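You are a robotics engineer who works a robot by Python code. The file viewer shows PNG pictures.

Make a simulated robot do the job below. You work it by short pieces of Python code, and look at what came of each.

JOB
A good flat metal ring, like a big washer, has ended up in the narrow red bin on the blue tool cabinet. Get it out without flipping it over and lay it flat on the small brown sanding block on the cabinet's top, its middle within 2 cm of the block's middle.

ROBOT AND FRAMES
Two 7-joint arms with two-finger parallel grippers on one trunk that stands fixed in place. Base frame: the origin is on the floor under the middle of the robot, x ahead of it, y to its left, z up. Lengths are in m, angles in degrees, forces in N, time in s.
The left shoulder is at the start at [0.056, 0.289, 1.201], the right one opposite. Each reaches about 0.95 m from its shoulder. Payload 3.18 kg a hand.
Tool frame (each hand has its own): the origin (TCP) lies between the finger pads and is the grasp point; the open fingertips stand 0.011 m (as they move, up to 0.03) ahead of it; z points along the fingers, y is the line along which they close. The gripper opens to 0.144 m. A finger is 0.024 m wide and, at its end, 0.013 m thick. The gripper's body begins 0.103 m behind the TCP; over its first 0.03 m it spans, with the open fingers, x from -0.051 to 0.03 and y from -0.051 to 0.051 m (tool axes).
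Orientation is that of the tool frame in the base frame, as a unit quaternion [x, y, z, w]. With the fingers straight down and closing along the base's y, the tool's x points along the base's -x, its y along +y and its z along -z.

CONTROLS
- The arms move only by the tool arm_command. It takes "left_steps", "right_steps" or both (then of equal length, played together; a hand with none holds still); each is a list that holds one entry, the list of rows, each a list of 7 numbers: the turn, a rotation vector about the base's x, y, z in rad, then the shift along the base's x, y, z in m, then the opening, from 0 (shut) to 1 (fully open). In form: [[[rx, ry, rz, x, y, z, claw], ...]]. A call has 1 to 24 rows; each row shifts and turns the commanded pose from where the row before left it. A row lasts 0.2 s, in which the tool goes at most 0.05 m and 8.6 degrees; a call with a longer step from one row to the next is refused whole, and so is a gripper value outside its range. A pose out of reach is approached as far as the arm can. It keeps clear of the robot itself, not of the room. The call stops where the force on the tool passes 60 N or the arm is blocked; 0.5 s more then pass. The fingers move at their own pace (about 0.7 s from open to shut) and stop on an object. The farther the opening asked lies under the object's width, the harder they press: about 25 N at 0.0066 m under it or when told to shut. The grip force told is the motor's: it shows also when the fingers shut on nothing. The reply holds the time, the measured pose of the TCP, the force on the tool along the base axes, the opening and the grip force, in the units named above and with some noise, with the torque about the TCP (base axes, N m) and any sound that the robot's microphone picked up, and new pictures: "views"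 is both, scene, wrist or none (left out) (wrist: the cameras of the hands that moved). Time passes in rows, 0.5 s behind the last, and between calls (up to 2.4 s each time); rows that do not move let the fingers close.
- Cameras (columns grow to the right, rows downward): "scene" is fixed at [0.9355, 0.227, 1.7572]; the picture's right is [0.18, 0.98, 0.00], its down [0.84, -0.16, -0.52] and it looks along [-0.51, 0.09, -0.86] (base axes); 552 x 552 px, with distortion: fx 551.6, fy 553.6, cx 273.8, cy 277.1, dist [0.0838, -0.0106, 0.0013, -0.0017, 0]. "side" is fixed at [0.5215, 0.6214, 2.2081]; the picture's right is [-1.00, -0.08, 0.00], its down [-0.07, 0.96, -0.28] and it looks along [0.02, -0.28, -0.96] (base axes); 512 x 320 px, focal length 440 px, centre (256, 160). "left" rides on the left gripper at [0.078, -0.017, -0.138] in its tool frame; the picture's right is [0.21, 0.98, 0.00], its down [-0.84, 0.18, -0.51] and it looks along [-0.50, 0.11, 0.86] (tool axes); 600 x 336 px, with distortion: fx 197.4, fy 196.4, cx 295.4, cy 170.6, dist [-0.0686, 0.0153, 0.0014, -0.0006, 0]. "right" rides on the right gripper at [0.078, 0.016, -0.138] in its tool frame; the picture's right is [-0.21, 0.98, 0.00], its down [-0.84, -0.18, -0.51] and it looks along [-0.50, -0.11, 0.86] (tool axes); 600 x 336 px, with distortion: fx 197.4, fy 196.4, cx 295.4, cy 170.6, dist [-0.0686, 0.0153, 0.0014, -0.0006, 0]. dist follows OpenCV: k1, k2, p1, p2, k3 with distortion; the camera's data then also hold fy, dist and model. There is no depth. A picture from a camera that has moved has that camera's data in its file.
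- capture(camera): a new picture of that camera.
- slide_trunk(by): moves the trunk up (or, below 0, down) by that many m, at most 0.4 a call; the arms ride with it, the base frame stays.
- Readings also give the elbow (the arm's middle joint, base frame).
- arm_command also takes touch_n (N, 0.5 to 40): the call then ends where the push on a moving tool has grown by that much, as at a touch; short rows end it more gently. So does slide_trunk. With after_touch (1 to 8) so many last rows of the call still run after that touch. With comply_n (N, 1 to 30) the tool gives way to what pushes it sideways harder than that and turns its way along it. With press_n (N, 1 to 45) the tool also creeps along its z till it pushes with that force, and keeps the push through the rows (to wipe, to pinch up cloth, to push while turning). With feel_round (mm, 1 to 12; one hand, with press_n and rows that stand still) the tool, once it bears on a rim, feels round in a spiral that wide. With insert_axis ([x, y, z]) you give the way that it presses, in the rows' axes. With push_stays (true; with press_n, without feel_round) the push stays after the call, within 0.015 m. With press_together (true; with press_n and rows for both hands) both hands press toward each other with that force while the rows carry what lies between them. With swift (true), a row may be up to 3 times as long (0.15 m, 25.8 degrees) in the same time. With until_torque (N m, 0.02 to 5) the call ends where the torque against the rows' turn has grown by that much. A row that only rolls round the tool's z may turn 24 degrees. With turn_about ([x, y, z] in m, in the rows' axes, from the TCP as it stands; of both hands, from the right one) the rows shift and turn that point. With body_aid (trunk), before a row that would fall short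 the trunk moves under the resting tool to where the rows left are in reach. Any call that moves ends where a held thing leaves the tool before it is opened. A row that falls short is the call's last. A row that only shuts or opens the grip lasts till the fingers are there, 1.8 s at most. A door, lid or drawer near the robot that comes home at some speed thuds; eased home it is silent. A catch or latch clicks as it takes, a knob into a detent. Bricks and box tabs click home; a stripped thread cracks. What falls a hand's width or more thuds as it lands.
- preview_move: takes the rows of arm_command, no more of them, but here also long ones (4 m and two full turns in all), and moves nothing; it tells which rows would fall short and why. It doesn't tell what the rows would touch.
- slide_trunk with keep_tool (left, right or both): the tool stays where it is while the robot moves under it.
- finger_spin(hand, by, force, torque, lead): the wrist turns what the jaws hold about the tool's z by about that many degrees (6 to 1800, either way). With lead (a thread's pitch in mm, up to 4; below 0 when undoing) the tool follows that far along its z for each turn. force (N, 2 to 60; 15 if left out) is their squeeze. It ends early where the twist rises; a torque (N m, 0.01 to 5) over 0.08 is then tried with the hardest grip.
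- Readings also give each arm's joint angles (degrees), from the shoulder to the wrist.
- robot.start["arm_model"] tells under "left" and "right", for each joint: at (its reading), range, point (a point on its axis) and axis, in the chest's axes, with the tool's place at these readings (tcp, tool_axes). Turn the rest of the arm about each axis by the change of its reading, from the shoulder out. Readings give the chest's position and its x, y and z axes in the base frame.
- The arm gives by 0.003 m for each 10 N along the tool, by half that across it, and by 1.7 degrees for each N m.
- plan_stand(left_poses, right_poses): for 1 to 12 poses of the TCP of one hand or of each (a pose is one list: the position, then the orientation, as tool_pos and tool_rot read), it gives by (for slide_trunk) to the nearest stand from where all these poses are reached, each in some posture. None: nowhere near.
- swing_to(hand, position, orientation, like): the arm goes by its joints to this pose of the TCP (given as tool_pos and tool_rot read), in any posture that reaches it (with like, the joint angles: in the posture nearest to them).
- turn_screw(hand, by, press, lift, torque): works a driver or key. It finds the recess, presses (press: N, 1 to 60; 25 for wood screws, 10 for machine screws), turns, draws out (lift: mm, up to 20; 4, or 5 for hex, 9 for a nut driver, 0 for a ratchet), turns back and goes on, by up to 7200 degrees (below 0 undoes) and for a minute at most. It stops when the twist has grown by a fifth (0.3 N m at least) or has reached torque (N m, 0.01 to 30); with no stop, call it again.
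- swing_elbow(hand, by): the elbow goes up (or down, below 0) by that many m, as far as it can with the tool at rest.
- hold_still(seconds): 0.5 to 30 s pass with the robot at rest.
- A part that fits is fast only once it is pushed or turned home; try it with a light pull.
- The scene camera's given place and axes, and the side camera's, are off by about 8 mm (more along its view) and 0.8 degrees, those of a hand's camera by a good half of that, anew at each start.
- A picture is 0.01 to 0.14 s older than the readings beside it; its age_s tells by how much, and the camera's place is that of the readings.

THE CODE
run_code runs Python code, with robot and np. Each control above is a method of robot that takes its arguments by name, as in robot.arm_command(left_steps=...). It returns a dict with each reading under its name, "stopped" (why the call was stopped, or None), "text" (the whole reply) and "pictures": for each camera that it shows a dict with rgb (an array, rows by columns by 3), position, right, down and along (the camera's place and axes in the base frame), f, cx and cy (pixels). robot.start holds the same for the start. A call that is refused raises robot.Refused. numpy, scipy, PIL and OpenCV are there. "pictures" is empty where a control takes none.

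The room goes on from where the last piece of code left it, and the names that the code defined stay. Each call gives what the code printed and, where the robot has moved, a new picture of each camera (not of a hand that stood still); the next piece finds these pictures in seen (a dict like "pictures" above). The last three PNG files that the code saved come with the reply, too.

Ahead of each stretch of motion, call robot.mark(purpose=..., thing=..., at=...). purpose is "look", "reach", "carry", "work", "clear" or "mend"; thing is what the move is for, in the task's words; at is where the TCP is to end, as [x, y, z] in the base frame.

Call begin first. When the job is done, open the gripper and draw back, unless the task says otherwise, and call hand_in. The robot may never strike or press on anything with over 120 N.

Request:
begin()

```text
The code runs in /workdir/runs/start0.
t: 0.0
left_tool_pos: [0.4026, 0.4652, 1.1811]
left_tool_rot: [-0.001, 1.0, 0.0, 0.0]
left_wrist_force: [0.2, -0.2, -0.4]
left_moment: [0.01, 0.01, 0.02]
left_grip_width: 0.1439
left_grip_force: 0.1
left_joint angles: [2.5, 127.7, 11.2, 110.1, 162.6, -105.5, 55.9]
left_elbow: [0.0811, 0.5705, 1.43]
right_tool_pos: [0.3406, 0.0379, 1.2116]
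right_tool_rot: [-0.001, 1.0, -0.001, -0.001]
right_wrist_force: [-0.1, 0.4, 0.2]
right_moment: [-0.01, -0.01, 0.02]
right_grip_width: 0.1437
right_grip_force: 0.2
right_joint angles: [125.5, 5.9, -81.1, 98.1, -94.3, 118.2, -122.9]
right_elbow: [0.3534, -0.2948, 1.4111]
trunk travel left (down, up): [-0.282, 0.088]
chest position: [0.0352, -0.0009, 1.2015]
chest axes: [[0.9997, 0.0002, -0.0264], [-0.0002, 1.0, 0.0], [0.0264, 0.0, 0.9997]]
at 0 s; pictures: scene, right, left, side
```

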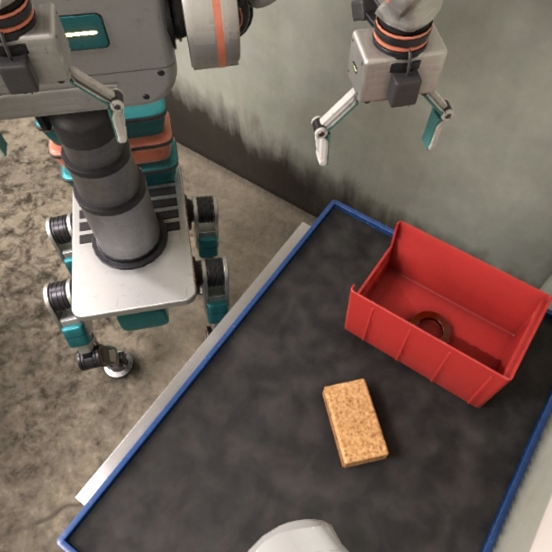

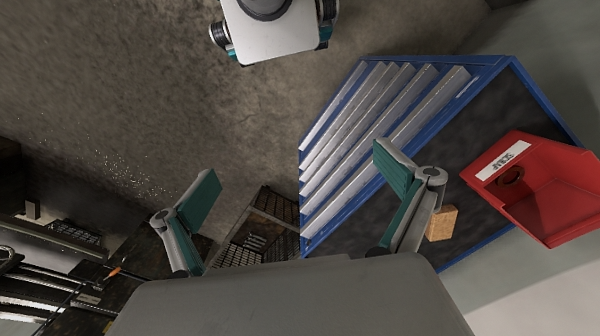

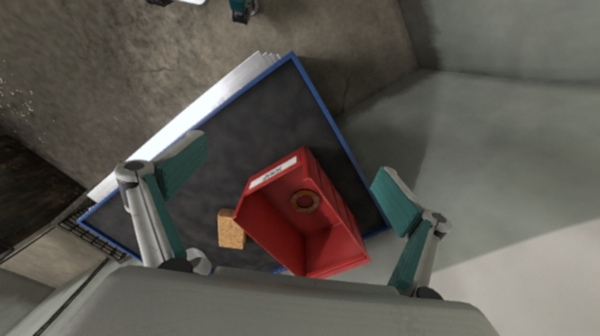

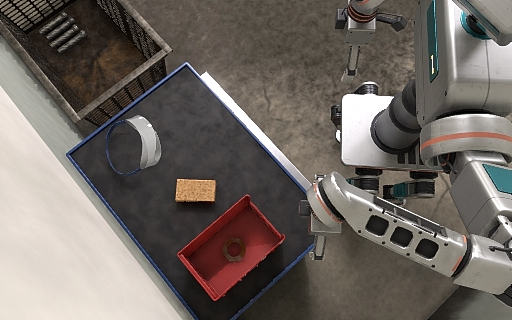

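```python
import cv2, json
from PIL import Image
S=robot.start
print(S.keys())
P=S['pictures']
for k,v in P.items():
    print(k,{a:(b if a!='rgb' else b.shape) for a,b in v.items()})
print(S['arm_model'])
def crop(pic,box,s,name):
    im=Image.fromarray(pic['rgb']).crop(box)
    im=im.resize((im.width*s,im.height*s),Image.BICUBIC); im.save(name)
crop(P['scene'],(310,190,552,480),4,'a.png')
crop(P['side'],(160,160,310,320),7,'b.png')
crop(P['left'],(200,130,400,290),6,'c.png')
```

```text
dict_keys(['stopped', 'text', 't', 'left_tool_pos', 'left_tool_rot', 'left_wrist_force', 'left_moment', 'left_grip_width', 'left_grip_force', 'left_joint angles', 'left_elbow', 'right_tool_pos', 'right_tool_rot', 'right_wrist_force', 'right_moment', 'right_grip_width', 'right_grip_force', 'right_joint angles', 'right_elbow', 'trunk travel left (down, up)', 'chest position', 'chest axes', 'pictures', 'arm_model'])
scene {'position': array([0.9355, 0.227 , 1.7572]), 'right': array([0.1812, 0.9834, 0.    ]), 'down': array([ 0.8422, -0.1552, -0.5163]), 'along': array([-0.5078,  0.0936, -0.8564]), 'f': 551.6, 'cx': 273.8, 'cy': 277.1, 'fy': 553.6, 'dist': array([ 0.0838, -0.0106,  0.0013, -0.0017,  0.    ]), 'model': 'radial', 'age_s': 0.12, 'rgb': (552, 552, 3)}
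right {'position': array([0.2635, 0.054 , 1.3489]), 'right': array([2.084e-01, 9.781e-01, 4.000e-04]), 'down': array([ 0.8437, -0.18  ,  0.5058]), 'along': array([ 0.4947, -0.105 , -0.8626]), 'f': 197.4, 'cx': 295.4, 'cy': 170.6, 'fy': 196.4, 'dist': array([-0.0686,  0.0153,  0.0014, -0.0006,  0.    ]), 'model': 'radial', 'age_s': 0.111, 'rgb': (336, 600, 3)}
left {'position': array([0.325 , 0.4491, 1.3192]), 'right': array([-0.2098,  0.9777,  0.0014]), 'down': array([0.8421, 0.1799, 0.5085]), 'along': array([ 0.497 ,  0.1078, -0.861 ]), 'f': 197.4, 'cx': 295.4, 'cy': 170.6, 'fy': 196.4, 'dist': array([-0.0686,  0.0153,  0.0014, -0.0006,  0.    ]), 'model': 'radial', 'age_s': 0.131, 'rgb': (336, 600, 3)}
side {'position': array([0.5215, 0.6214, 2.2081]), 'right': array([-0.9972, -0.0752,  0.    ]), 'down': array([-0.0722,  0.9577, -0.2786]), 'along': array([ 0.0209, -0.2778, -0.9604]), 'f': 439.6, 'cx': 256.0, 'cy': 160.0, 'age_s': 0.113, 'rgb': (320, 512, 3)}
{'left': {'at': [2.46, 127.71, 11.25, 110.06, 162.6, -105.45, 55.94], 'range': [[-66.0, 170.0], [-23.0, 147.0], [-147.0, 147.0], [2.0, 144.0], [-164.0, 164.0], [-164.0, 164.0], [-172.0, 172.0]], 'point': [[0.02, 0.2156, 0.0], [0.02, 0.2886, 0.0], [0.0171, 0.375, 0.0667], [0.0409, 0.5728, 0.2286], [0.1498, 0.5536, 0.2459], [0.3608, 0.466, 0.2401], [0.3623, 0.466, 0.1852]], 'axis': [[0.0, -1.0, 0.0], [0.9991, 0.0, 0.0429], [0.0262, -0.7911, -0.6111], [0.2282, 0.5999, -0.7669], [-0.9232, 0.3834, 0.0252], [-0.7304, -0.4858, 0.4802], [-0.0274, -0.0003, 0.9996]], 'slides': [False, False, False, False, False, False, False], 'tcp': [0.3677, 0.466, -0.0108], 'tool_axes': [[-0.9996, -0.001, -0.0274], [-0.001, 1.0, 0.0003], [0.0274, 0.0003, -0.9996]]}, 'right': {'at': [125.5, 5.87, -81.08, 98.15, -94.35, 118.17, -122.93], 'range':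 [[-66.0, 170.0], [-23.0, 147.0], [-147.0, 147.0], [2.0, 144.0], [-164.0, 164.0], [-164.0, 164.0], [-172.0, 172.0]], 'point': [[0.02, -0.2156, 0.0], [0.02, -0.2886, 0.0], [0.1085, -0.2997, 0.0631], [0.3146, -0.2951, 0.216], [0.3264, -0.1877, 0.2456], [0.2984, 0.0379, 0.2687], [0.2998, 0.0379, 0.2138]], 'axis': [[0.0, -1.0, 0.0], [0.5807, 0.0, -0.8141], [0.8099, -0.1023, 0.5776], [-0.5866, -0.1543, 0.7951], [-0.1225, 0.9873, 0.1012], [-0.714, 0.4711, -0.518], [0.0249, 0.0004, -0.9997]], 'slides': [False, False, False, False, False, False, False], 'tcp': [0.3047, 0.0379, 0.0178], 'tool_axes': [[-0.9997, 0.0002, -0.0249], [0.0002, 1.0, 0.0004], [0.0249, 0.0004, -0.9997]]}}
at 0 s; pictures: a.png, b.png, c.png
```

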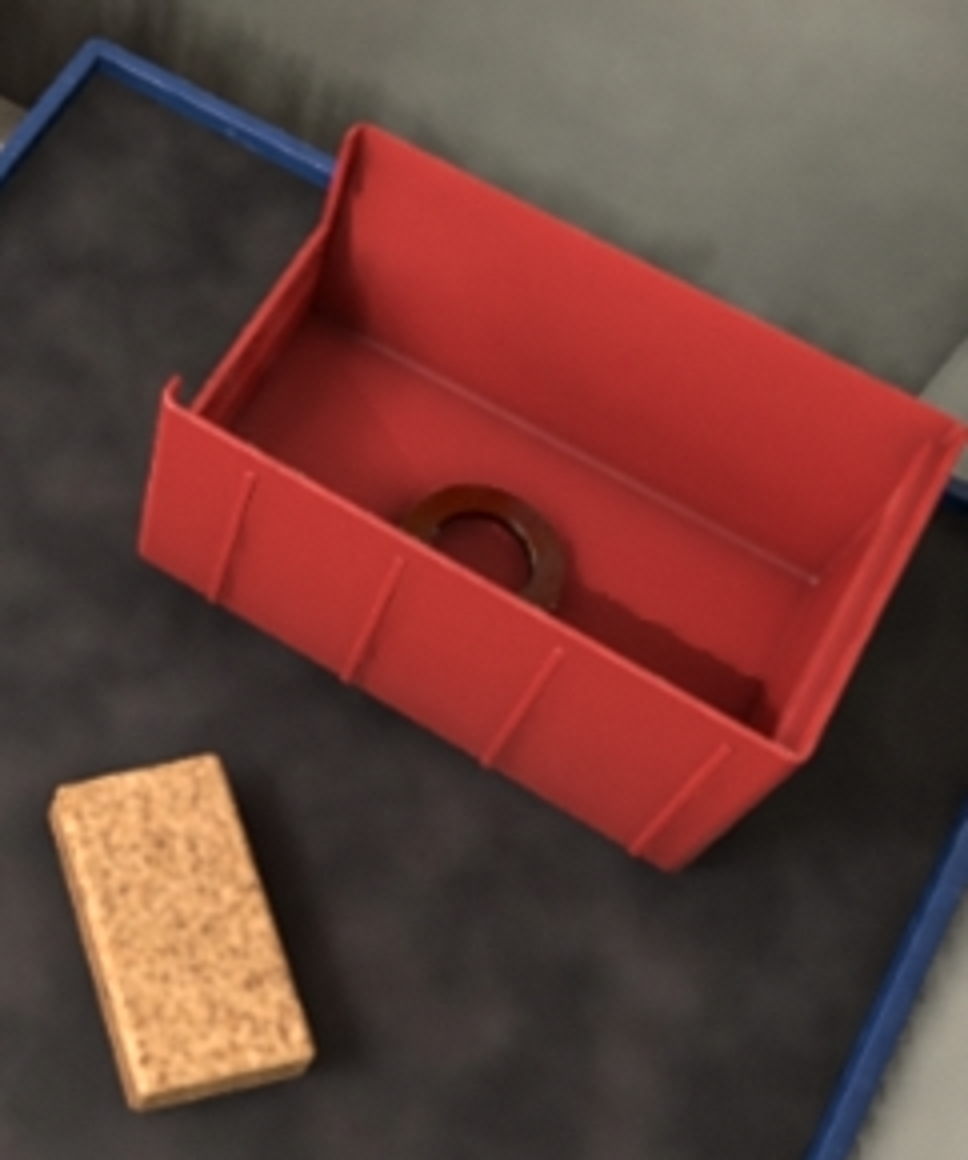

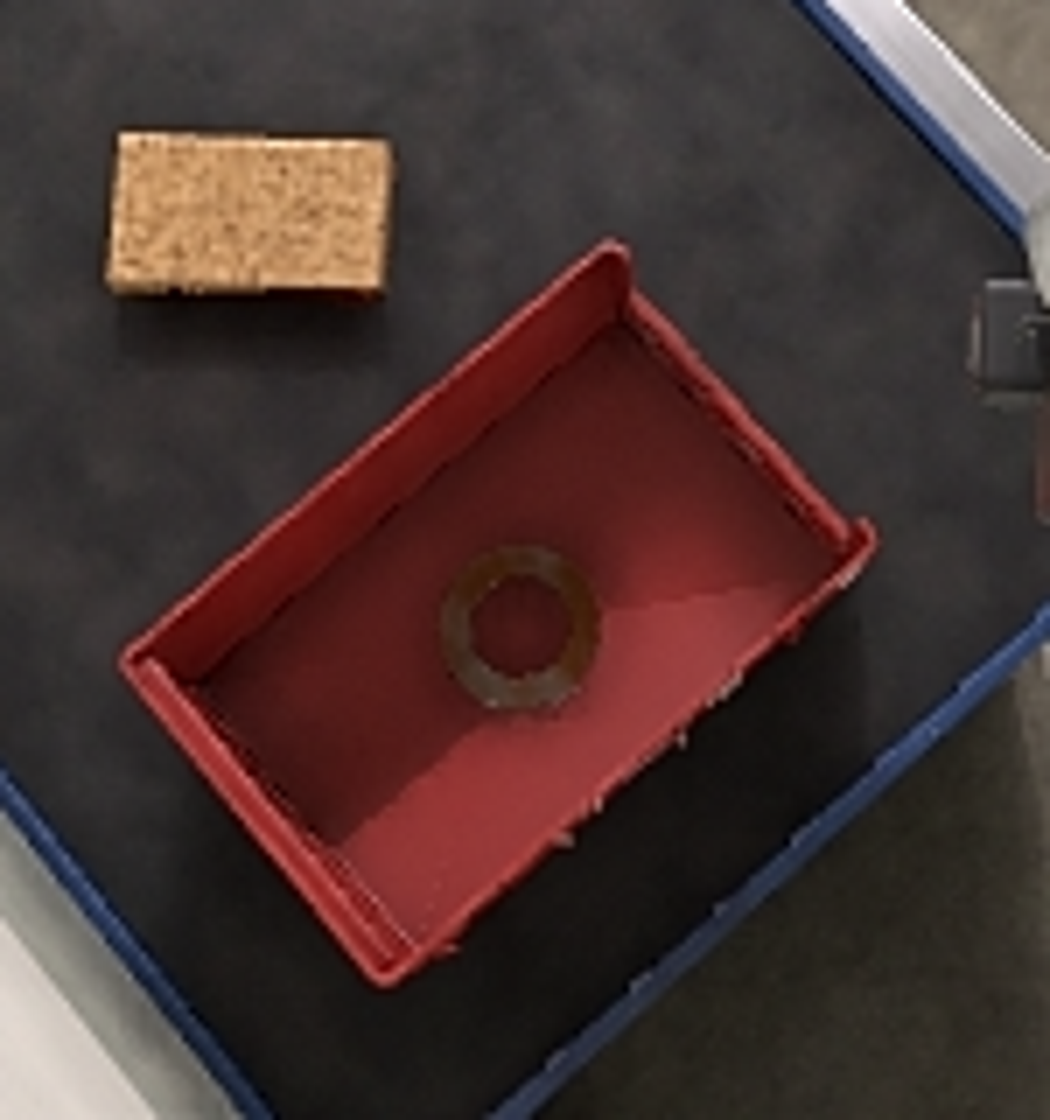

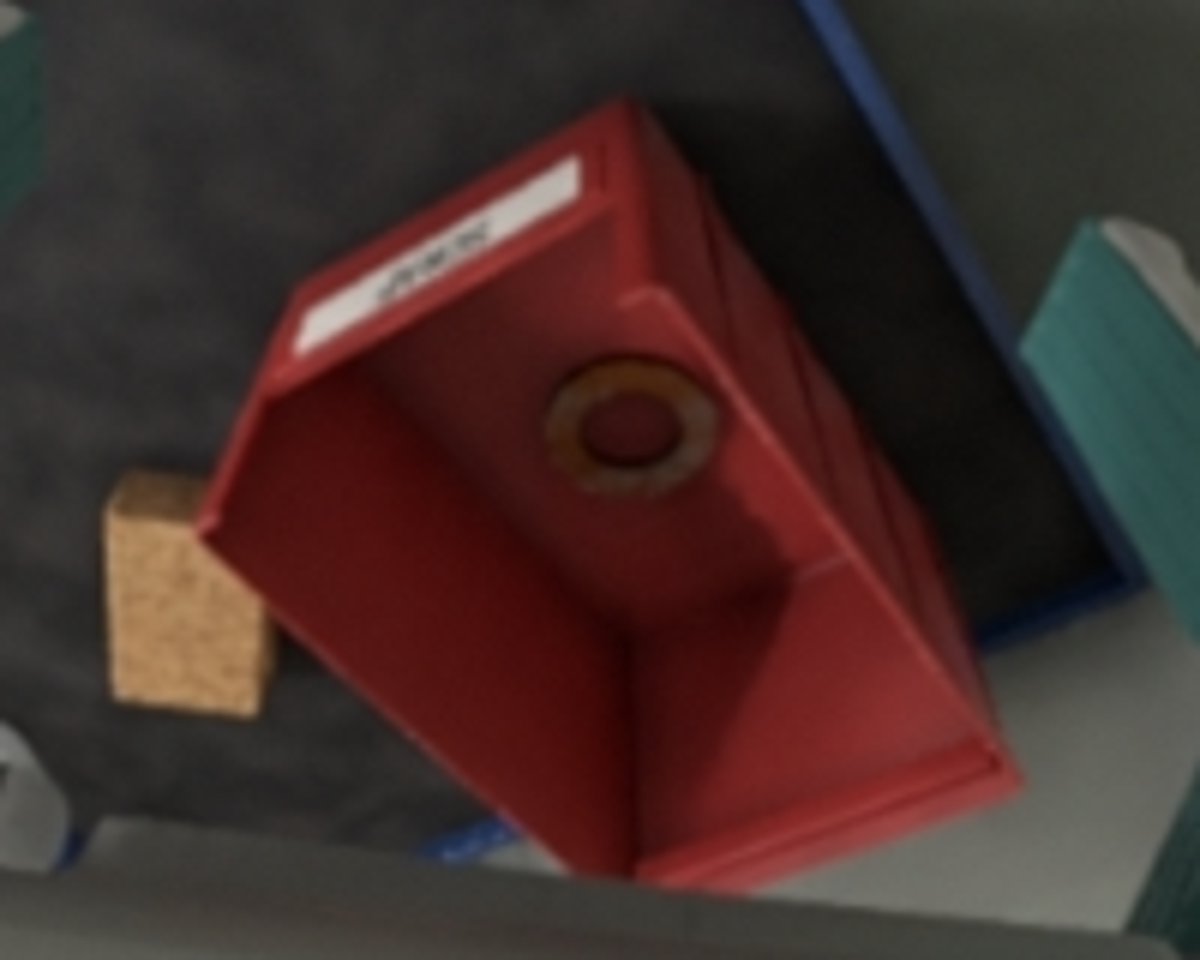

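```python
from scipy.spatial.transform import Rotation as Rot
from scipy.optimize import least_squares
def K(p): return np.array([[p['f'],0,p['cx']],[0,p.get('fy',p['f']),p['cy']],[0,0,1.]])
def Rm(p): return np.array([p['right'],p['down'],p['along']],float)
def ray(p,uv):
    d=np.array(p.get('dist',np.zeros(5)),float)
    n=cv2.undistortPointsIter(np.array([[uv]],float),K(p),d,None,None,(3,100,1e-10))[0,0]
    v=Rm(p).T@np.array([n[0],n[1],1]); return np.array(p['position']),v/np.linalg.norm(v)
def proj(p,X):
    X=np.atleast_2d(np.array(X,float)); c=(X-p['position'])@Rm(p).T
    return cv2.projectPoints(c,np.zeros(3),np.zeros(3),K(p),np.array(p.get('dist',np.zeros(5)),float))[0][:,0]
def tri(obs):
    A=np.zeros((3,3));b=np.zeros(3);rs=[ray(p,uv) for p,uv in obs]
    for o,v in rs:
        M=np.eye(3)-np.outer(v,v);A+=M;b+=M@o
    X=np.linalg.solve(A,b)
    return X,[round(float(np.linalg.norm(np.cross(X-o,v))),4) for o,v in rs]
def onz(p,uv,z):
    o,v=ray(p,uv);return o+v*(z-o[2])/v[2]
def un(o,s): return lambda x,y:(o[0]+(x+.5)/s-.5,o[1]+(y+.5)/s-.5)
sc=un((310,190),4);sd=un((160,160),7);lf=un((200,130),6)
pts={'A':dict(scene=sc(170,392),side=sd(612,243),left=lf(203,530)),
'B':dict(scene=sc(358,128),side=sd(875,535),left=lf(660,292)),
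'C':dict(scene=sc(972,428),side=sd(385,985),left=lf(1020,785)),
'D':dict(scene=sc(800,760),side=sd(122,662)),
'ring':dict(scene=sc(485,555),side=sd(520,627),left=lf(632,427)),
'b1':dict(scene=sc(55,792),side=sd(392,140),left=lf(108,515)),
'b2':dict(scene=sc(215,757),side=sd(385,287)),
'b3':dict(scene=sc(313,1055),side=sd(110,288),left=lf(257,715)),
'b4':dict(scene=sc(140,1095),side=sd(120,133),left=lf(113,697)),
'cab1':dict(scene=sc(97,48),left=(292,54),right=(511,57)),
'cab2':dict(scene=(60,541),side=(188,63),left=(79,220)),
'floorC':dict(scene=sc(815,580),side=sd(410,940)),
}
np.set_printoptions(precision=4,suppress=True)
for k,o in pts.items():
    print(k,*tri([(P[c],uv) for c,uv in o.items()]), tri([(P[c],o[c]) for c in ('scene','side')])[0] if 'side' in o else '')
crop(P['right'],(410,40,600,270),5,'a.png')
crop(P['scene'],(290,0,470,180),5,'b.png')
```

```text
A [0.5679 0.3987 1.0859] [0.0091, 0.0094, 0.0004] [0.568  0.3985 1.0863]
B [0.4668 0.4989 1.085 ] [0.0096, 0.0112, 0.0021] [0.4651 0.4985 1.0809]
C [0.6287 0.664  1.0845] [0.0101, 0.0103, 0.0016] [0.6278 0.6654 1.082 ]
D [0.7318 0.5615 1.0826] [0.0085, 0.0085] [0.7318 0.5615 1.0826]
ring [0.5982 0.5309 0.9713] [0.0104, 0.0104, 0.0009] [0.5976 0.5315 0.9693]
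b1 [0.6674 0.342  0.9884] [0.01, 0.011, 0.0016] [0.6661 0.3415 0.9811]
b2 [0.6633 0.4024 0.9813] [0.0106, 0.0106] [0.6633 0.4024 0.9813]
b3 [0.7733 0.4077 0.9884] [0.0085, 0.0083, 0.0021] [0.7729 0.4088 0.9809]
b4 [0.7761 0.3457 0.989 ] [0.009, 0.0083, 0.0012] [0.776  0.3462 0.9859]
cab1 [0.3267 0.4454 0.9594] [0.0065, 0.006, 0.0081] 
cab2 [ 0.7933 -0.0314  0.9651] [0.0096, 0.0104, 0.0019] [ 0.7928 -0.0381  0.9489]
floorC [0.6298 0.6522 0.9694] [0.0103, 0.0103] [0.6298 0.6522 0.9694]
at 0 s; pictures: a.png, b.png
```

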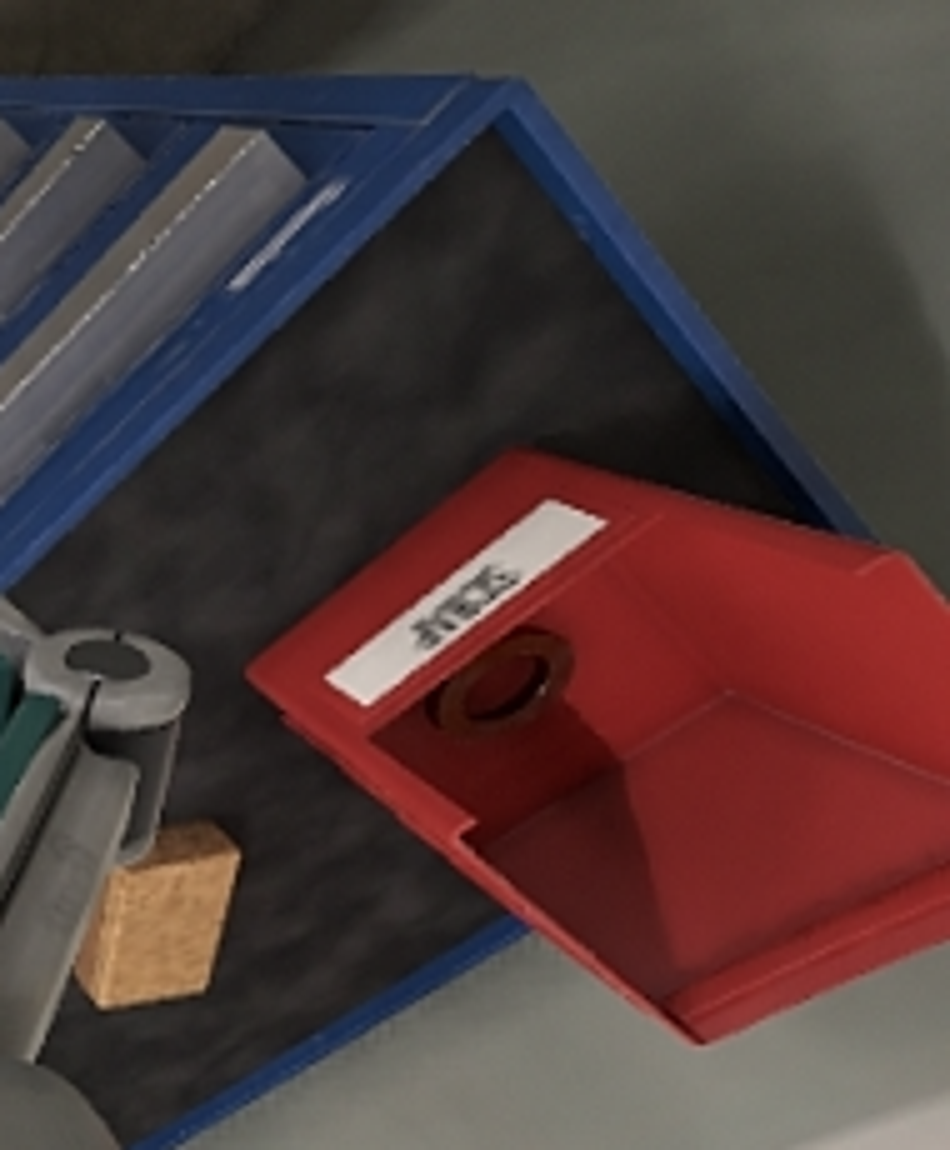

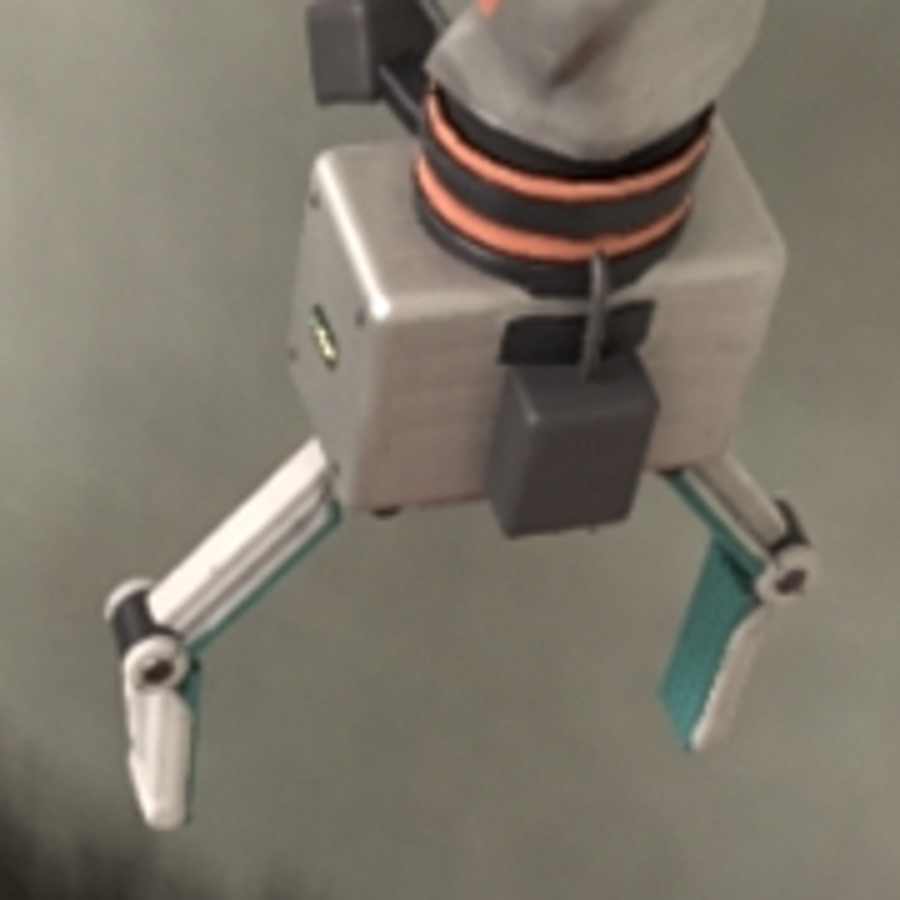

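```python
rt=un((410,40),5); sg=un((290,0),5)
pts['A']['right']=rt(458,833);pts['B']['right']=rt(893,555);pts['D']['right']=rt(700,1043)
pts['ring']['right']=rt(505,687)
pts['b2']['right']=rt(240,853);pts['b3']['right']=rt(206,992);pts['b4']['right']=rt(101,1007);pts['b1']['right']=rt(112,880)
pts['cab1']['right']=rt(512,92)
pts['floorC']['right']=rt(727,692)
pts['botA']=dict(scene=sc(140,553),left=lf(297,288),right=rt(246,670))
pts['botB']=dict(left=lf(626,95),right=rt(514,447))
pts['l1']=dict(left=lf(578,155),right=rt(548,500))
pts['l2']=dict(left=lf(581,193),right=rt(607,521))
pts['l3']=dict(left=lf(293,357),right=rt(367,706))
pts['l4']=dict(left=lf(305,316),right=rt(325,678))
known=[('scene',sg(660,693),[0.3906,0.5372,1.170]),('scene',sg(690,748),[0.4146,0.5372,1.170]),('scene',sg(188,822),[0.4146,0.3932,1.170])]
cams=['scene','side','left','right']
def adj(p,d):
    q=dict(p);R=Rot.from_rotvec(d[3:]).as_matrix()
    q['position']=p['position']+d[:3]
    for k in('right','down','along'):q[k]=R@p[k]
    return q
names=list(pts)
X0=np.array([tri([(P[c],uv) for c,uv in pts[k].items()])[0] for k in names])
def res(x):
    r=[];C={c:adj(P[c],x[6*i:6*i+6]) for i,c in enumerate(cams)}
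    X=dict(zip(names,x[24:].reshape(-1,3)))
    for i,c in enumerate(cams):
        s=1 if i<2 else .55
        r+=list(x[6*i:6*i+3]/(.006*s))+list(x[6*i+3:6*i+6]/(np.radians(.6)*s))
    for k in names:
        for c,uv in pts[k].items(): r+=list((proj(C[c],X[k])[0]-uv)/.7)
    for c,uv,Xk in known: r+=list((proj(C[c],Xk)[0]-uv)/1.5)
    for g in(['A','B','C','D'],['b1','b2','b3','b4'],['cab1','cab2'],['botA','botB']):
        z=np.array([X[k][2] for k in g]);r+=list((z-z.mean())/.001)
    return np.array(r)
sol=least_squares(res,np.r_[np.zeros(24),X0.ravel()],loss='soft_l1',x_scale=.01)
print(sol.cost);print(sol.x[:24].reshape(4,6))
X=dict(zip(names,sol.x[24:].reshape(-1,3)))
for k in names:print(k,X[k])
D={c:sol.x[6*i:6*i+6] for i,c in enumerate(cams)}
C={c:adj(P[c],D[c]) for c in cams}
z=X['ring'][2]
print('OD',np.linalg.norm(onz(C['side'],sd(438,627),z)-onz(C['side'],sd(602,627),z)),'ID',np.linalg.norm(onz(C['side'],sd(470,627),z)-onz(C['side'],sd(571,627),z)))
ax=(X['C']+X['D']-X['A']-X['B'])/2;print(ax,np.degrees(np.arctan2(ax[1],ax[0])),np.linalg.norm(X['A']-X['B']))
print('block',np.mean([X[k] for k in['b1','b2','b3','b4']],0))
r=robot.preview_move(left_steps=[[[0,0,-np.pi/4,0.195,0.066,-0.03,.62],[0,0,0,0,0,-.165,.62],[0,0,0,0,0,.165,.4],[0,0,0,.12,-.155,0,.4],[0,0,0,0,0,-.135,.4]]]);print(r['text'])
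```

```text
18.866114625849534
[[ 0.0002 -0.0027 -0.0006 -0.0062  0.005   0.0021]
 [ 0.0011  0.0013 -0.0022  0.003  -0.0088 -0.0031]
 [ 0.0014 -0.0017 -0.002   0.0002 -0.0029  0.001 ]
 [-0.0062  0.0015  0.005   0.0016 -0.0022  0.01  ]]
A [0.5706 0.3973 1.0836]
B [0.4701 0.4977 1.0835]
C [0.6322 0.6628 1.0832]
D [0.7349 0.5592 1.0833]
ring [0.6016 0.5293 0.9705]
b1 [0.6716 0.3398 0.9877]
b2 [0.6686 0.4004 0.9876]
b3 [0.7765 0.4051 0.988 ]
b4 [0.7788 0.3442 0.9879]
cab1 [0.3243 0.4417 0.9667]
cab2 [ 0.7969 -0.0324  0.9662]
floorC [0.6328 0.6509 0.9679]
botA [0.5719 0.3994 0.9614]
botB [0.4734 0.4967 0.9618]
l1 [0.4819 0.4821 0.9958]
l2 [0.4824 0.4831 1.0184]
l3 [0.556  0.4079 1.0201]
l4 [0.5561 0.4073 0.9973]
OD 0.06480003573350461 ID 0.03990722303418814
[ 0.1631  0.1635 -0.0002] 45.063224422364584 0.14199780640659895
block [0.7238 0.3724 0.9878]
left hand would fall short: row 4, 5 (row 4: joint 1, 2 at its end (1 is at the shoulder); short by 0.061 m and 0.0 degrees; another posture of the arm reaches the last pose; with body_aid the robot looks for a place from which the rows are in reach)
at 0 s; pictures: scene, side
```

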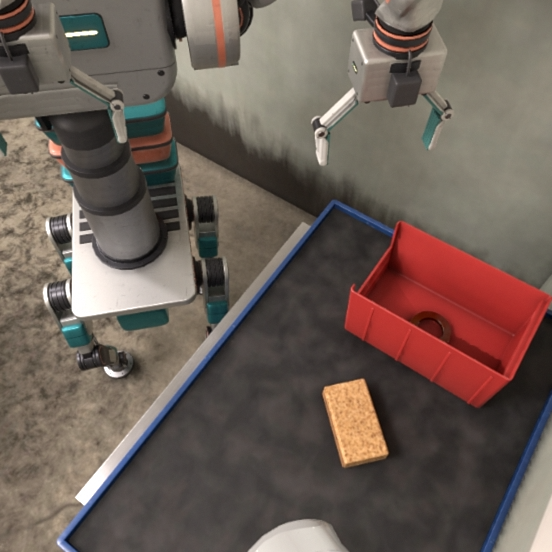

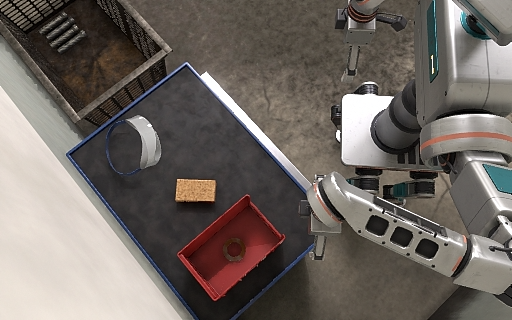

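```python
M=S['arm_model']['left']
cp=np.array(S['chest position']);cA=np.array(S['chest axes']).T
def fk(q,M=M,cp=cp,cA=cA):
    R=np.eye(3);t=np.zeros(3);J=[]
    for i in range(7):
        p=np.array(M['point'][i]);a=np.array(M['axis'][i]);a=a/np.linalg.norm(a)
        J.append(cp+cA@(R@p+t))
        Ri=Rot.from_rotvec(a*np.radians(q[i]-M['at'][i])).as_matrix()
        t=t+R@(p-Ri@p);R=R@Ri
    return cp+cA@(R@np.array(M['tcp'])+t),cA@R@np.array(M['tool_axes']).T,np.array(J)
rg=np.array(M['range'])
def Rdown(yaw): return Rot.from_euler('z',yaw,degrees=True)*Rot.from_quat([0,1,0,0])
def ik(p,R,q0,w=1e-5):
    def f(q):
        a,b,_=fk(q);return np.r_[a-p,.3*(Rot.from_matrix(b)*R.inv()).as_rotvec(),w*(q-q0)]
    s=least_squares(f,np.clip(q0,rg[:,0]+2.1,rg[:,1]-2.1),bounds=(rg[:,0]+2,rg[:,1]-2));return s.x,np.linalg.norm(s.fun[:6])
q0=np.array(M['at'])
np.set_printoptions(precision=3,suppress=True,linewidth=150)
q=q0
for p in([.6016,.5293,1.15],[.6016,.5293,.995],[.6016,.5293,1.14],[.724,.372,1.14],[.724,.372,1.02]):
    q,e=ik(np.array(p),Rdown(-45),q);print(p,q.round(0),round(e,4),fk(q)[2][3])
rng=np.random.default_rng(0)
for p in([.6016,.5293,1.15],[.724,.372,1.02]):
    print(p);L=[]
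    for i in range(40):
        q,e=ik(np.array(p),Rdown(-45),rng.uniform(rg[:,0],rg[:,1]),1e-7)
        if e<1e-3:L.append((np.abs(q-q0).max(),q.round(0),fk(q)[2][3]))
    for l in sorted(L,key=lambda a:a[0]):print(round(l[0]),l[1],l[2])
print('walls',[onz(C['left'],uv,0) for uv in[(415,70),(398,0)]],[onz(C['scene'],uv,0) for uv in[(178,140),(310,215)]])
print(robot.plan_stand(left_poses=[[.6016,.5293,.995,*Rdown(-45).as_quat()],[.6016,.5293,1.15,*Rdown(-45).as_quat()],[.724,.372,1.14,*Rdown(-45).as_quat()],[.724,.372,1.02,*Rdown(-45).as_quat()]])['text'])
```

```text
[0.6016, 0.5293, 1.15] [ -42.  137.   35.   63.  162. -109.   -6.] 0.0 [0.265 0.524 1.384]
[0.6016, 0.5293, 0.995] [-53. 131.  35.  73. 146. -87. -11.] 0.0 [0.275 0.551 1.327]
[0.6016, 0.5293, 1.14] [ -42.  136.   35.   64.  161. -107.   -7.] 0.0 [0.264 0.527 1.382]
[0.724, 0.372, 1.14] [ -64.  145.   73.   57.  145. -114.   12.] 0.0458 [0.346 0.472 1.323]
[0.724, 0.372, 1.02] [-64. 145.  54.  64. 144. -90.   2.] 0.0429 [0.347 0.476 1.314]
[0.6016, 0.5293, 1.15]
63 [ -42.  137.   35.   63.  162. -109.   -7.] [0.265 0.523 1.386]
71 [ -64.  128.   82.   63.  149. -136.   17.] [0.281 0.557 1.299]
98 [ 101.   51.  -69.   63.  153. -161.   37.] [0.3   0.554 1.251]
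101 [ 104.   52.  -75.   63.  151. -154.   31.] [0.296 0.556 1.261]
104 [ 106.   52.  -80.   63.  150. -149.   27.] [0.292 0.557 1.269]
218 [121.  -6. 107.  63.  21. 113.  45.] [0.378 0.278 1.372]
231 [-37. 145.  17.  63. -69. 100. 101.] [0.267 0.491 1.418]
232 [-37. 145.  17.  63. -69. 100. 101.] [0.267 0.492 1.418]
232 [-37. 144.  17.  63. -69. 100. 101.] [0.267 0.492 1.418]
233 [-37. 144.  19.  63. -71. 101. 102.] [0.266 0.495 1.415]
236 [109.  -7.  85.  63.  30. 131.  30.] [0.402 0.271 1.314]
245 [-40. 139.  29.  63. -83. 106. 103.] [0.265 0.515 1.395]
264 [ -47.  133.   48.   63. -101.  116.  103.] [0.267 0.54  1.36 ]
265 [ 98.  -4.  63.  63.  28. 159.   7.] [0.417 0.289 1.253]
265 [ 132.   48. -131.   63. -102.  117.  103.] [0.267 0.541 1.358]
265 [ 128.   -3.  121.   63. -103. -103.  -60.] [0.358 0.295 1.405]
267 [ 97.  -4.  62.  63.  27. 161.   5.] [0.417 0.29  1.251]
267 [ 97.  -4.  62.  63.  26. 162.   4.] [0.417 0.291 1.25 ]
281 [ 134.    1.  134.   63. -118.  -97.  -57.] [0.339 0.319 1.429]
295 [ 138.    6.  145.   63. -133.  -93.  -52.] [0.321 0.347 1.444]
314 [ 107.   52.  -82.   63. -151.  148.   86.] [0.291 0.557 1.271]
323 [ 103.   52.  -75.   63. -160.  154.   80.] [0.296 0.556 1.26 ]
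[0.724, 0.372, 1.02]
104 [  87.   24.  -59.   41.  114. -134.   17.] [0.398 0.413 1.192]
104 [  87.   24.  -57.   41.  114. -135.   17.] [0.399 0.412 1.191]
104 [  86.   24.  -55.   41.  112. -136.   18.] [0.399 0.41  1.188]
110 [  80.   17.  -29.   41.   98. -150.   22.] [0.406 0.382 1.16 ]
112 [  79.   15.  -23.   41.   93. -154.   23.] [0.407 0.372 1.154]
123 [  78.    5.    8.   41.   63. -160.   16.] [0.415 0.322 1.146]
125 [ 105.   25. -113.   41.  145. -107.    2.] [0.39  0.418 1.27 ]
212 [105. -11. 111.  41.  34. 107.  74.] [0.411 0.246 1.271]
216 [102. -12. 103.  41.  40. 111.  71.] [0.413 0.242 1.259]
224 [ 97. -12.  87.  41.  50. 119.  66.] [0.416 0.24  1.234]
224 [ 96. -12.  87.  41.  50. 119.  66.] [0.416 0.24  1.233]
232 [ 92. -12.  72.  41.  58. 127.  62.] [0.418 0.244 1.211]
236 [ 113.   20. -141.   41.  -73.   96.  113.] [0.389 0.394 1.305]
239 [ 104.  -11.  110.   41.  -77. -107.  -38.] [0.411 0.245 1.269]
252 [ 82.  -5.  39.  41.  78. 146.  54.] [0.419 0.274 1.166]
253 [ 81.  19. -35.  41. 162. 147.  82.] [0.404 0.389 1.165]
253 [ 81.  19. -34.  41. 160. 148.  81.] [0.404 0.388 1.164]
254 [ 81.  18. -32.  41. 157. 149.  80.] [0.405 0.386 1.162]
266 [ 78.   8.  -1.  41. 112. 161.  58.] [0.413 0.338 1.145]
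271 [ 104.   26. -109.   41. -108.  109.  113.] [0.39  0.42  1.263]
280 [ 101.   27. -100.   41. -117.  113.  112.] [0.391 0.423 1.251]
294 [  97.   27.  -87.   41. -131.  119.  109.] [0.393 0.424 1.233]
302 [  94.   27.  -80.   41. -139.  123.  107.] [0.394 0.423 1.223]
walls [array([0.228, 1.18 , 0.   ]), array([-0.067,  0.925,  0.   ])] [array([-0.88 ,  0.119,  0.   ]), array([-0.376,  0.598,  0.   ])]
by: None
at 0 s; pictures: scene, side
```

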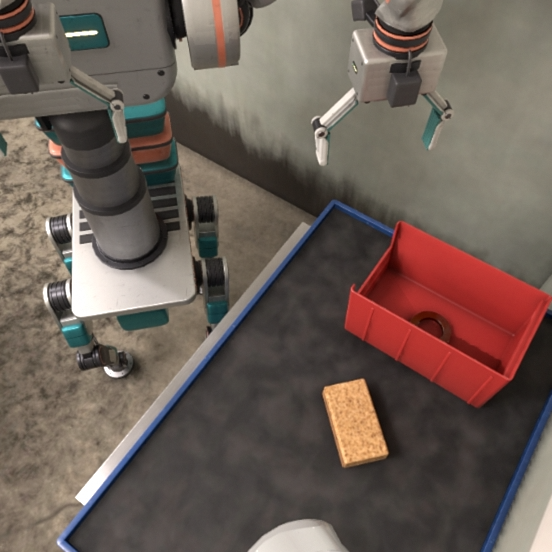

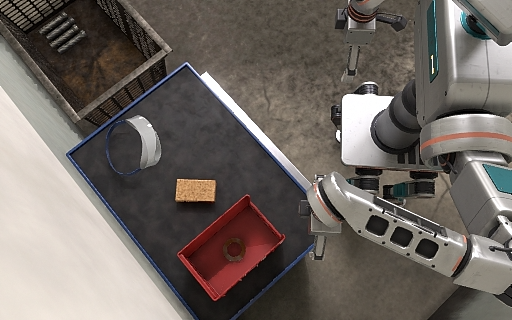

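```python
Q=[float(v) for v in Rdown(-45).as_quat()];print(Q)
for p in([.6016,.5293,.995],[.6016,.5293,1.15],[.6016,.5293,1.13],[.724,.372,1.14],[.724,.372,1.1],[.724,.372,1.06],[.724,.372,1.02],[.70,.41,1.13]):
    print(p,robot.plan_stand(left_poses=[p+Q])['text'])
for pt,seed in(([.6016,.5293,1.16],[120,50,-110,63,150,-125,10]),([.6016,.5293,1.16],[110,50,-90,63,150,-140,20])):
    qa,e=ik(np.array(pt),Rdown(-45),np.array(seed,float));print(qa,e)
    for s in np.linspace(0,1,11):
        a,b,J=fk(q0+s*(qa-q0));print(round(s,1),a,b[:,2],J[3])
    q=qa
    for p in([.6016,.5293,.995],[.6016,.5293,1.14],[.724,.372,1.14],[.724,.372,1.02]):
        q,e=ik(np.array(p),Rdown(-45),q);print(p,q.round(0),round(e,4),fk(q)[2][3])
```

```text
[0.3826834323650898, 0.9238795325112867, 0.0, 0.0]
[0.6016, 0.5293, 0.995] by: -0.2
[0.6016, 0.5293, 1.15] by: 0.0
[0.6016, 0.5293, 1.13] by: 0.0
[0.724, 0.372, 1.14] by: None
[0.724, 0.372, 1.1] by: None
[0.724, 0.372, 1.06] by: -0.2
[0.724, 0.372, 1.02] by: -0.2
[0.7, 0.41, 1.13] by: None
[ 123.617   50.66  -111.112   61.659  152.266 -129.703   10.854] 2.4840058084850717e-07
0.0 [0.402 0.465 1.181] [ 0.001  0.    -1.   ] [0.082 0.572 1.429]
0.1 [0.394 0.528 1.178] [ 0.073 -0.111 -0.991] [0.045 0.603 1.385]
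0.2 [0.389 0.572 1.155] [ 0.126 -0.225 -0.966] [0.027 0.627 1.333]
0.3 [0.395 0.595 1.12 ] [ 0.151 -0.333 -0.931] [0.03  0.643 1.281]
0.4 [0.414 0.597 1.082] [ 0.144 -0.422 -0.895] [0.052 0.651 1.236]
0.5 [0.444 0.583 1.053] [ 0.109 -0.479 -0.871] [0.09  0.651 1.205]
0.6 [0.481 0.56  1.036] [ 0.056 -0.491 -0.869] [0.137 0.644 1.192]
0.7 [0.518 0.536 1.037] [ 0.003 -0.449 -0.893] [0.186 0.629 1.2  ]
0.8 [0.553 0.52  1.056] [-0.032 -0.35  -0.936] [0.229 0.608 1.227]
0.9 [0.582 0.517 1.096] [-0.033 -0.196 -0.98 ] [0.261 0.581 1.271]
1.0 [0.602 0.529 1.16 ] [-0. -0. -1.] [0.276 0.551 1.326]
[0.6016, 0.5293, 0.995] [ 109.   58. -110.   73.  134. -106.    2.] 0.0 [0.268 0.579 1.256]
[0.6016, 0.5293, 1.14] [ 123.   52. -113.   64.  150. -125.    9.] 0.0 [0.273 0.556 1.321]
[0.724, 0.372, 1.14] [ 111.   16. -109.   20.  155. -129.    4.] 0.0 [0.397 0.359 1.308]
[0.724, 0.372, 1.02] [ 104.   26. -110.   41.  143. -108.    3.] 0.0 [0.39  0.419 1.266]
[ 113.167   51.95   -91.169   61.656  150.407 -142.779   21.377] 1.7099134648505157e-07
0.0 [0.402 0.465 1.181] [ 0.001  0.    -1.   ] [0.082 0.572 1.429]
0.1 [0.396 0.527 1.183] [ 0.071 -0.088 -0.994] [0.048 0.602 1.387]
0.2 [0.39  0.574 1.166] [ 0.12  -0.181 -0.976] [0.031 0.626 1.337]
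0.3 [0.393 0.602 1.137] [ 0.145 -0.271 -0.952] [0.032 0.642 1.287]
0.4 [0.409 0.612 1.103] [ 0.144 -0.348 -0.926] [0.052 0.651 1.243]
0.5 [0.435 0.606 1.075] [ 0.118 -0.401 -0.909] [0.086 0.652 1.209]
0.6 [0.469 0.589 1.057] [ 0.074 -0.418 -0.906] [0.13  0.645 1.191]
0.7 [0.507 0.568 1.055] [ 0.027 -0.388 -0.921] [0.178 0.632 1.192]
0.8 [0.544 0.548 1.07 ] [-0.009 -0.307 -0.952] [0.224 0.612 1.21 ]
0.9 [0.577 0.534 1.105] [-0.02  -0.175 -0.984] [0.262 0.586 1.245]
1.0 [0.602 0.529 1.16 ] [-0. -0. -1.] [0.287 0.555 1.292]
[0.6016, 0.5293, 0.995] [  95.   59.  -88.   73.  130. -117.    9.] 0.0 [0.27  0.583 1.216]
[0.6016, 0.5293, 1.14] [ 113.   53.  -95.   64.  148. -137.   18.] 0.0 [0.282 0.561 1.289]
[0.724, 0.372, 1.14] [ 108.   16.  -94.   20.  144. -133.    7.] 0.0 [0.399 0.36  1.301]
[0.724, 0.372, 1.02] [  99.   27.  -95.   41.  134. -115.    7.] 0.0 [0.392 0.423 1.244]
at 0 s; pictures: scene, side
```

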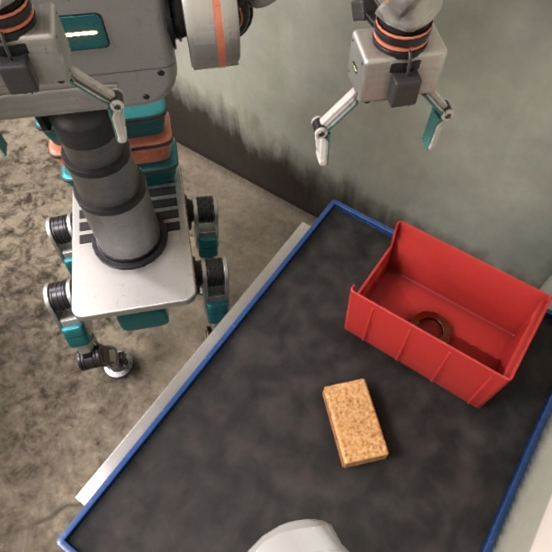

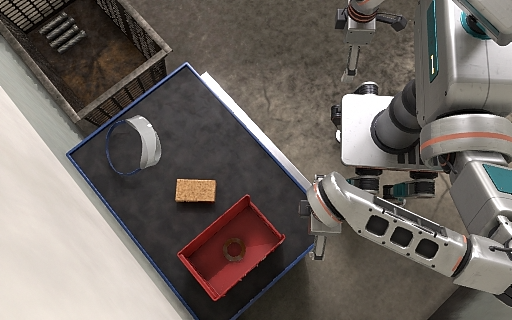

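```python
def ikfix(p,R,seed,j,val):
    def f(q):
        a,b,_=fk(q);return np.r_[a-p,.3*(Rot.from_matrix(b)*R.inv()).as_rotvec(),.01*(q[j]-val)]
    s=least_squares(f,np.array(seed,float),bounds=(rg[:,0]+1,rg[:,1]-1));return s.x,np.linalg.norm(s.fun)
tips=np.array([[sx*.012,sy*.085,.011] for sx in(-1,1) for sy in(-1,1)])
for pt in([.6016,.5293,1.20],[.6016,.5293,1.24],[.6016,.5293,1.28],[.56,.53,1.2],[.56,.53,1.24],[.52,.53,1.2],[.52,.56,1.2],[.56,.56,1.22],[.5,.5,1.2]):
  for j6 in(-158,-148):
    qa,e=ikfix(np.array(pt),Rdown(-45),[105,52,-75,63,150,-150,30],5,j6)
    T=[fk(q0+s*(qa-q0)) for s in np.linspace(0,1,31)]
    k=np.argmin([t[0][2] for t in T])
    print(pt,qa.round(0),round(e,4),'low',T[k][0],'tip',round(min((t[0]+tips@t[1].T)[:,2].min() for t in T),3))
```

```text
[0.6016, 0.5293, 1.2] [ 113.   49.  -84.   56.  158. -158.   32.] 0.0 low [0.481 0.59  1.074] tip 1.028
[0.6016, 0.5293, 1.2] [ 118.   49.  -95.   56.  156. -148.   23.] 0.0 low [0.489 0.577 1.063] tip 1.015
[0.6016, 0.5293, 1.24] [ 121.   45.  -93.   49.  163. -158.   28.] 0.0023 low [0.481 0.588 1.073] tip 1.022
[0.6016, 0.5293, 1.24] [ 126.   44. -106.   48.  163. -148.   19.] 0.0002 low [0.49  0.57  1.058] tip 1.004
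[0.6016, 0.5293, 1.28] [ 125.   41.  -97.   42.  163. -158.   24.] 0.017 low [0.496 0.588 1.073] tip 1.02
[0.6016, 0.5293, 1.28] [ 129.   42. -108.   45.  163. -148.   17.] 0.0173 low [0.486 0.577 1.064] tip 1.009
[0.56, 0.53, 1.2] [ 116.   56.  -87.   69.  163. -158.   38.] 0.0031 low [0.45  0.578 1.09 ] tip 1.047
[0.56, 0.53, 1.2] [ 123.   56.  -98.   69.  160. -148.   29.] 0.0 low [0.46  0.565 1.08 ] tip 1.034
[0.56, 0.53, 1.24] [ 121.   54.  -90.   65.  163. -158.   35.] 0.0192 low [0.45  0.583 1.096] tip 1.051
[0.56, 0.53, 1.24] [ 129.   53. -105.   65.  163. -148.   26.] 0.009 low [0.46  0.564 1.084] tip 1.035
[0.52, 0.53, 1.2] [ 115.   63.  -84.   81.  163. -158.   42.] 0.0192 low [0.423 0.574 1.103] tip 1.065
[0.52, 0.53, 1.2] [ 128.   62. -102.   79.  163. -148.   33.] 0.0019 low [0.434 0.555 1.092] tip 1.048
[0.52, 0.56, 1.2] [ 118.   64.  -88.   76.  163. -158.   37.] 0.0126 low [0.423 0.59  1.101] tip 1.062
[0.52, 0.56, 1.2] [ 130.   62. -105.   75.  162. -148.   28.] 0.0 low [0.435 0.572 1.088] tip 1.043
[0.56, 0.56, 1.22] [ 121.   55.  -92.   62.  163. -158.   31.] 0.0052 low [0.457 0.592 1.089] tip 1.044
[0.56, 0.56, 1.22] [ 128.   54. -106.   61.  162. -148.   22.] 0.0 low [0.456 0.582 1.075] tip 1.027
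[0.5, 0.5, 1.2] [ 111.   65.  -79.   90.  163. -157.   49.] 0.0335 low [0.412 0.557 1.108] tip 1.073
[0.5, 0.5, 1.2] [ 126.   65.  -98.   88.  163. -148.   40.] 0.0128 low [0.42  0.539 1.101] tip 1.059
at 0 s; pictures: none, as the robot has not moved
```

```python
import time
def ps(*ps_,Qq=None):
    r=robot.plan_stand(left_poses=[[float(v) for v in p]+(Qq or Q) for p in ps_]);return r.get('by')
t=time.time()
G=[.6016,.5293,.995];PL=[.724,.372,1.02]
print(ps(G,PL),time.time()-t)
for w in([.6016,.5293,1.15],[.6016,.5293,1.125],[.65,.48,1.125],[.68,.44,1.125],[.62,.40,1.125],[.66,.39,1.12],[.68,.39,1.10]):
    print(w,ps(w),ps(G,PL,w))
for z in(1.0,1.03,1.06,1.10,1.14):
    print(z,[(x,ps([x,.372,z])) for x in(.58,.62,.66,.69,.72,.75,.78)])
print(time.time()-t)
```

```text
-0.2 0.13291645050048828
[0.6016, 0.5293, 1.15] 0.0 -0.2
[0.6016, 0.5293, 1.125] 0.0 -0.2
[0.65, 0.48, 1.125] 0.0 -0.2
[0.68, 0.44, 1.125] 0.0 -0.2
[0.62, 0.4, 1.125] 0.0 -0.2
[0.66, 0.39, 1.12] 0.0 -0.2
[0.68, 0.39, 1.1] 0.0 -0.2
1.0 [(0.58, 0.0), (0.62, -0.1), (0.66, -0.2), (0.69, -0.2), (0.72, -0.2), (0.75, -0.2), (0.78, None)]
1.03 [(0.58, 0.0), (0.62, -0.1), (0.66, -0.2), (0.69, -0.2), (0.72, -0.2), (0.75, -0.2), (0.78, None)]
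1.06 [(0.58, 0.0), (0.62, -0.2), (0.66, -0.2), (0.69, -0.2), (0.72, -0.2), (0.75, None), (0.78, None)]
1.1 [(0.58, 0.0), (0.62, 0.0), (0.66, 0.0), (0.69, -0.2), (0.72, None), (0.75, None), (0.78, None)]
1.14 [(0.58, 0.0), (0.62, 0.0), (0.66, 0.0), (0.69, 0.0), (0.72, None), (0.75, None), (0.78, None)]
6.112090826034546
at 0 s; pictures: scene, side
```

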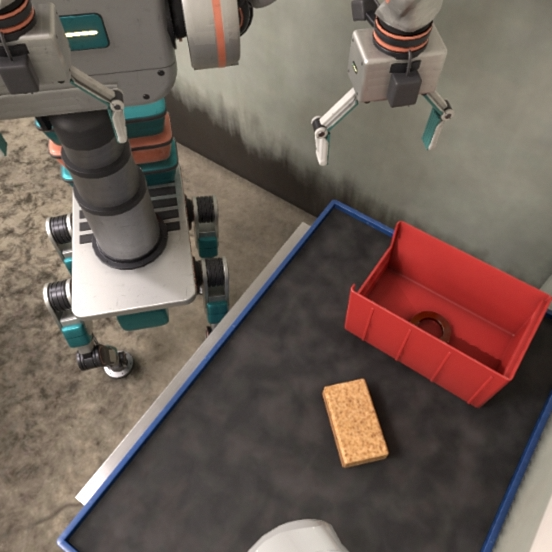

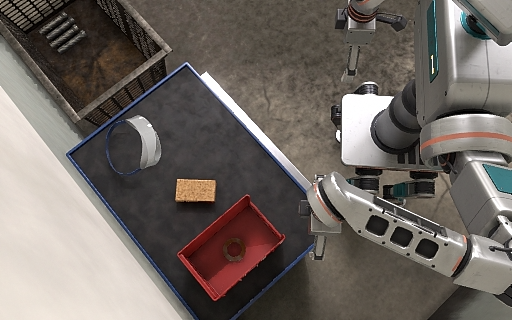

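```python
def psr(p,R): return robot.plan_stand(right_poses=[[float(v) for v in p]+[float(v) for v in R.as_quat()]]).get('by')
t=time.time()
out={}
for el in(0,-20,-45):
    d=np.array([np.cos(np.radians(el)),0,np.sin(np.radians(el))])
    R=Rot.from_euler('y',-(90+el),degrees=True)*Rdown(0)
    out[el]=[(round(r,2),psr(np.array([.056,-.289,1.201])+r*d,R)) for r in np.arange(.89,1.24,.01)]
    prev='x';s=[]
    for r,b in out[el]:
        if b!=prev:s.append((float(r),b))
        prev=b
    print(el,R.apply([0,0,1]),s)
print(time.time()-t)
```

```text
0 [ 1.  0. -0.] [(0.89, -0.2), (1.0, None)]
-20 [ 0.94   0.    -0.342] [(0.89, -0.2), (1.08, None)]
-45 [ 0.707  0.    -0.707] [(0.89, -0.1), (0.92, -0.2), (1.14, None)]
13.939096450805664
at 0 s; pictures: scene, side
```

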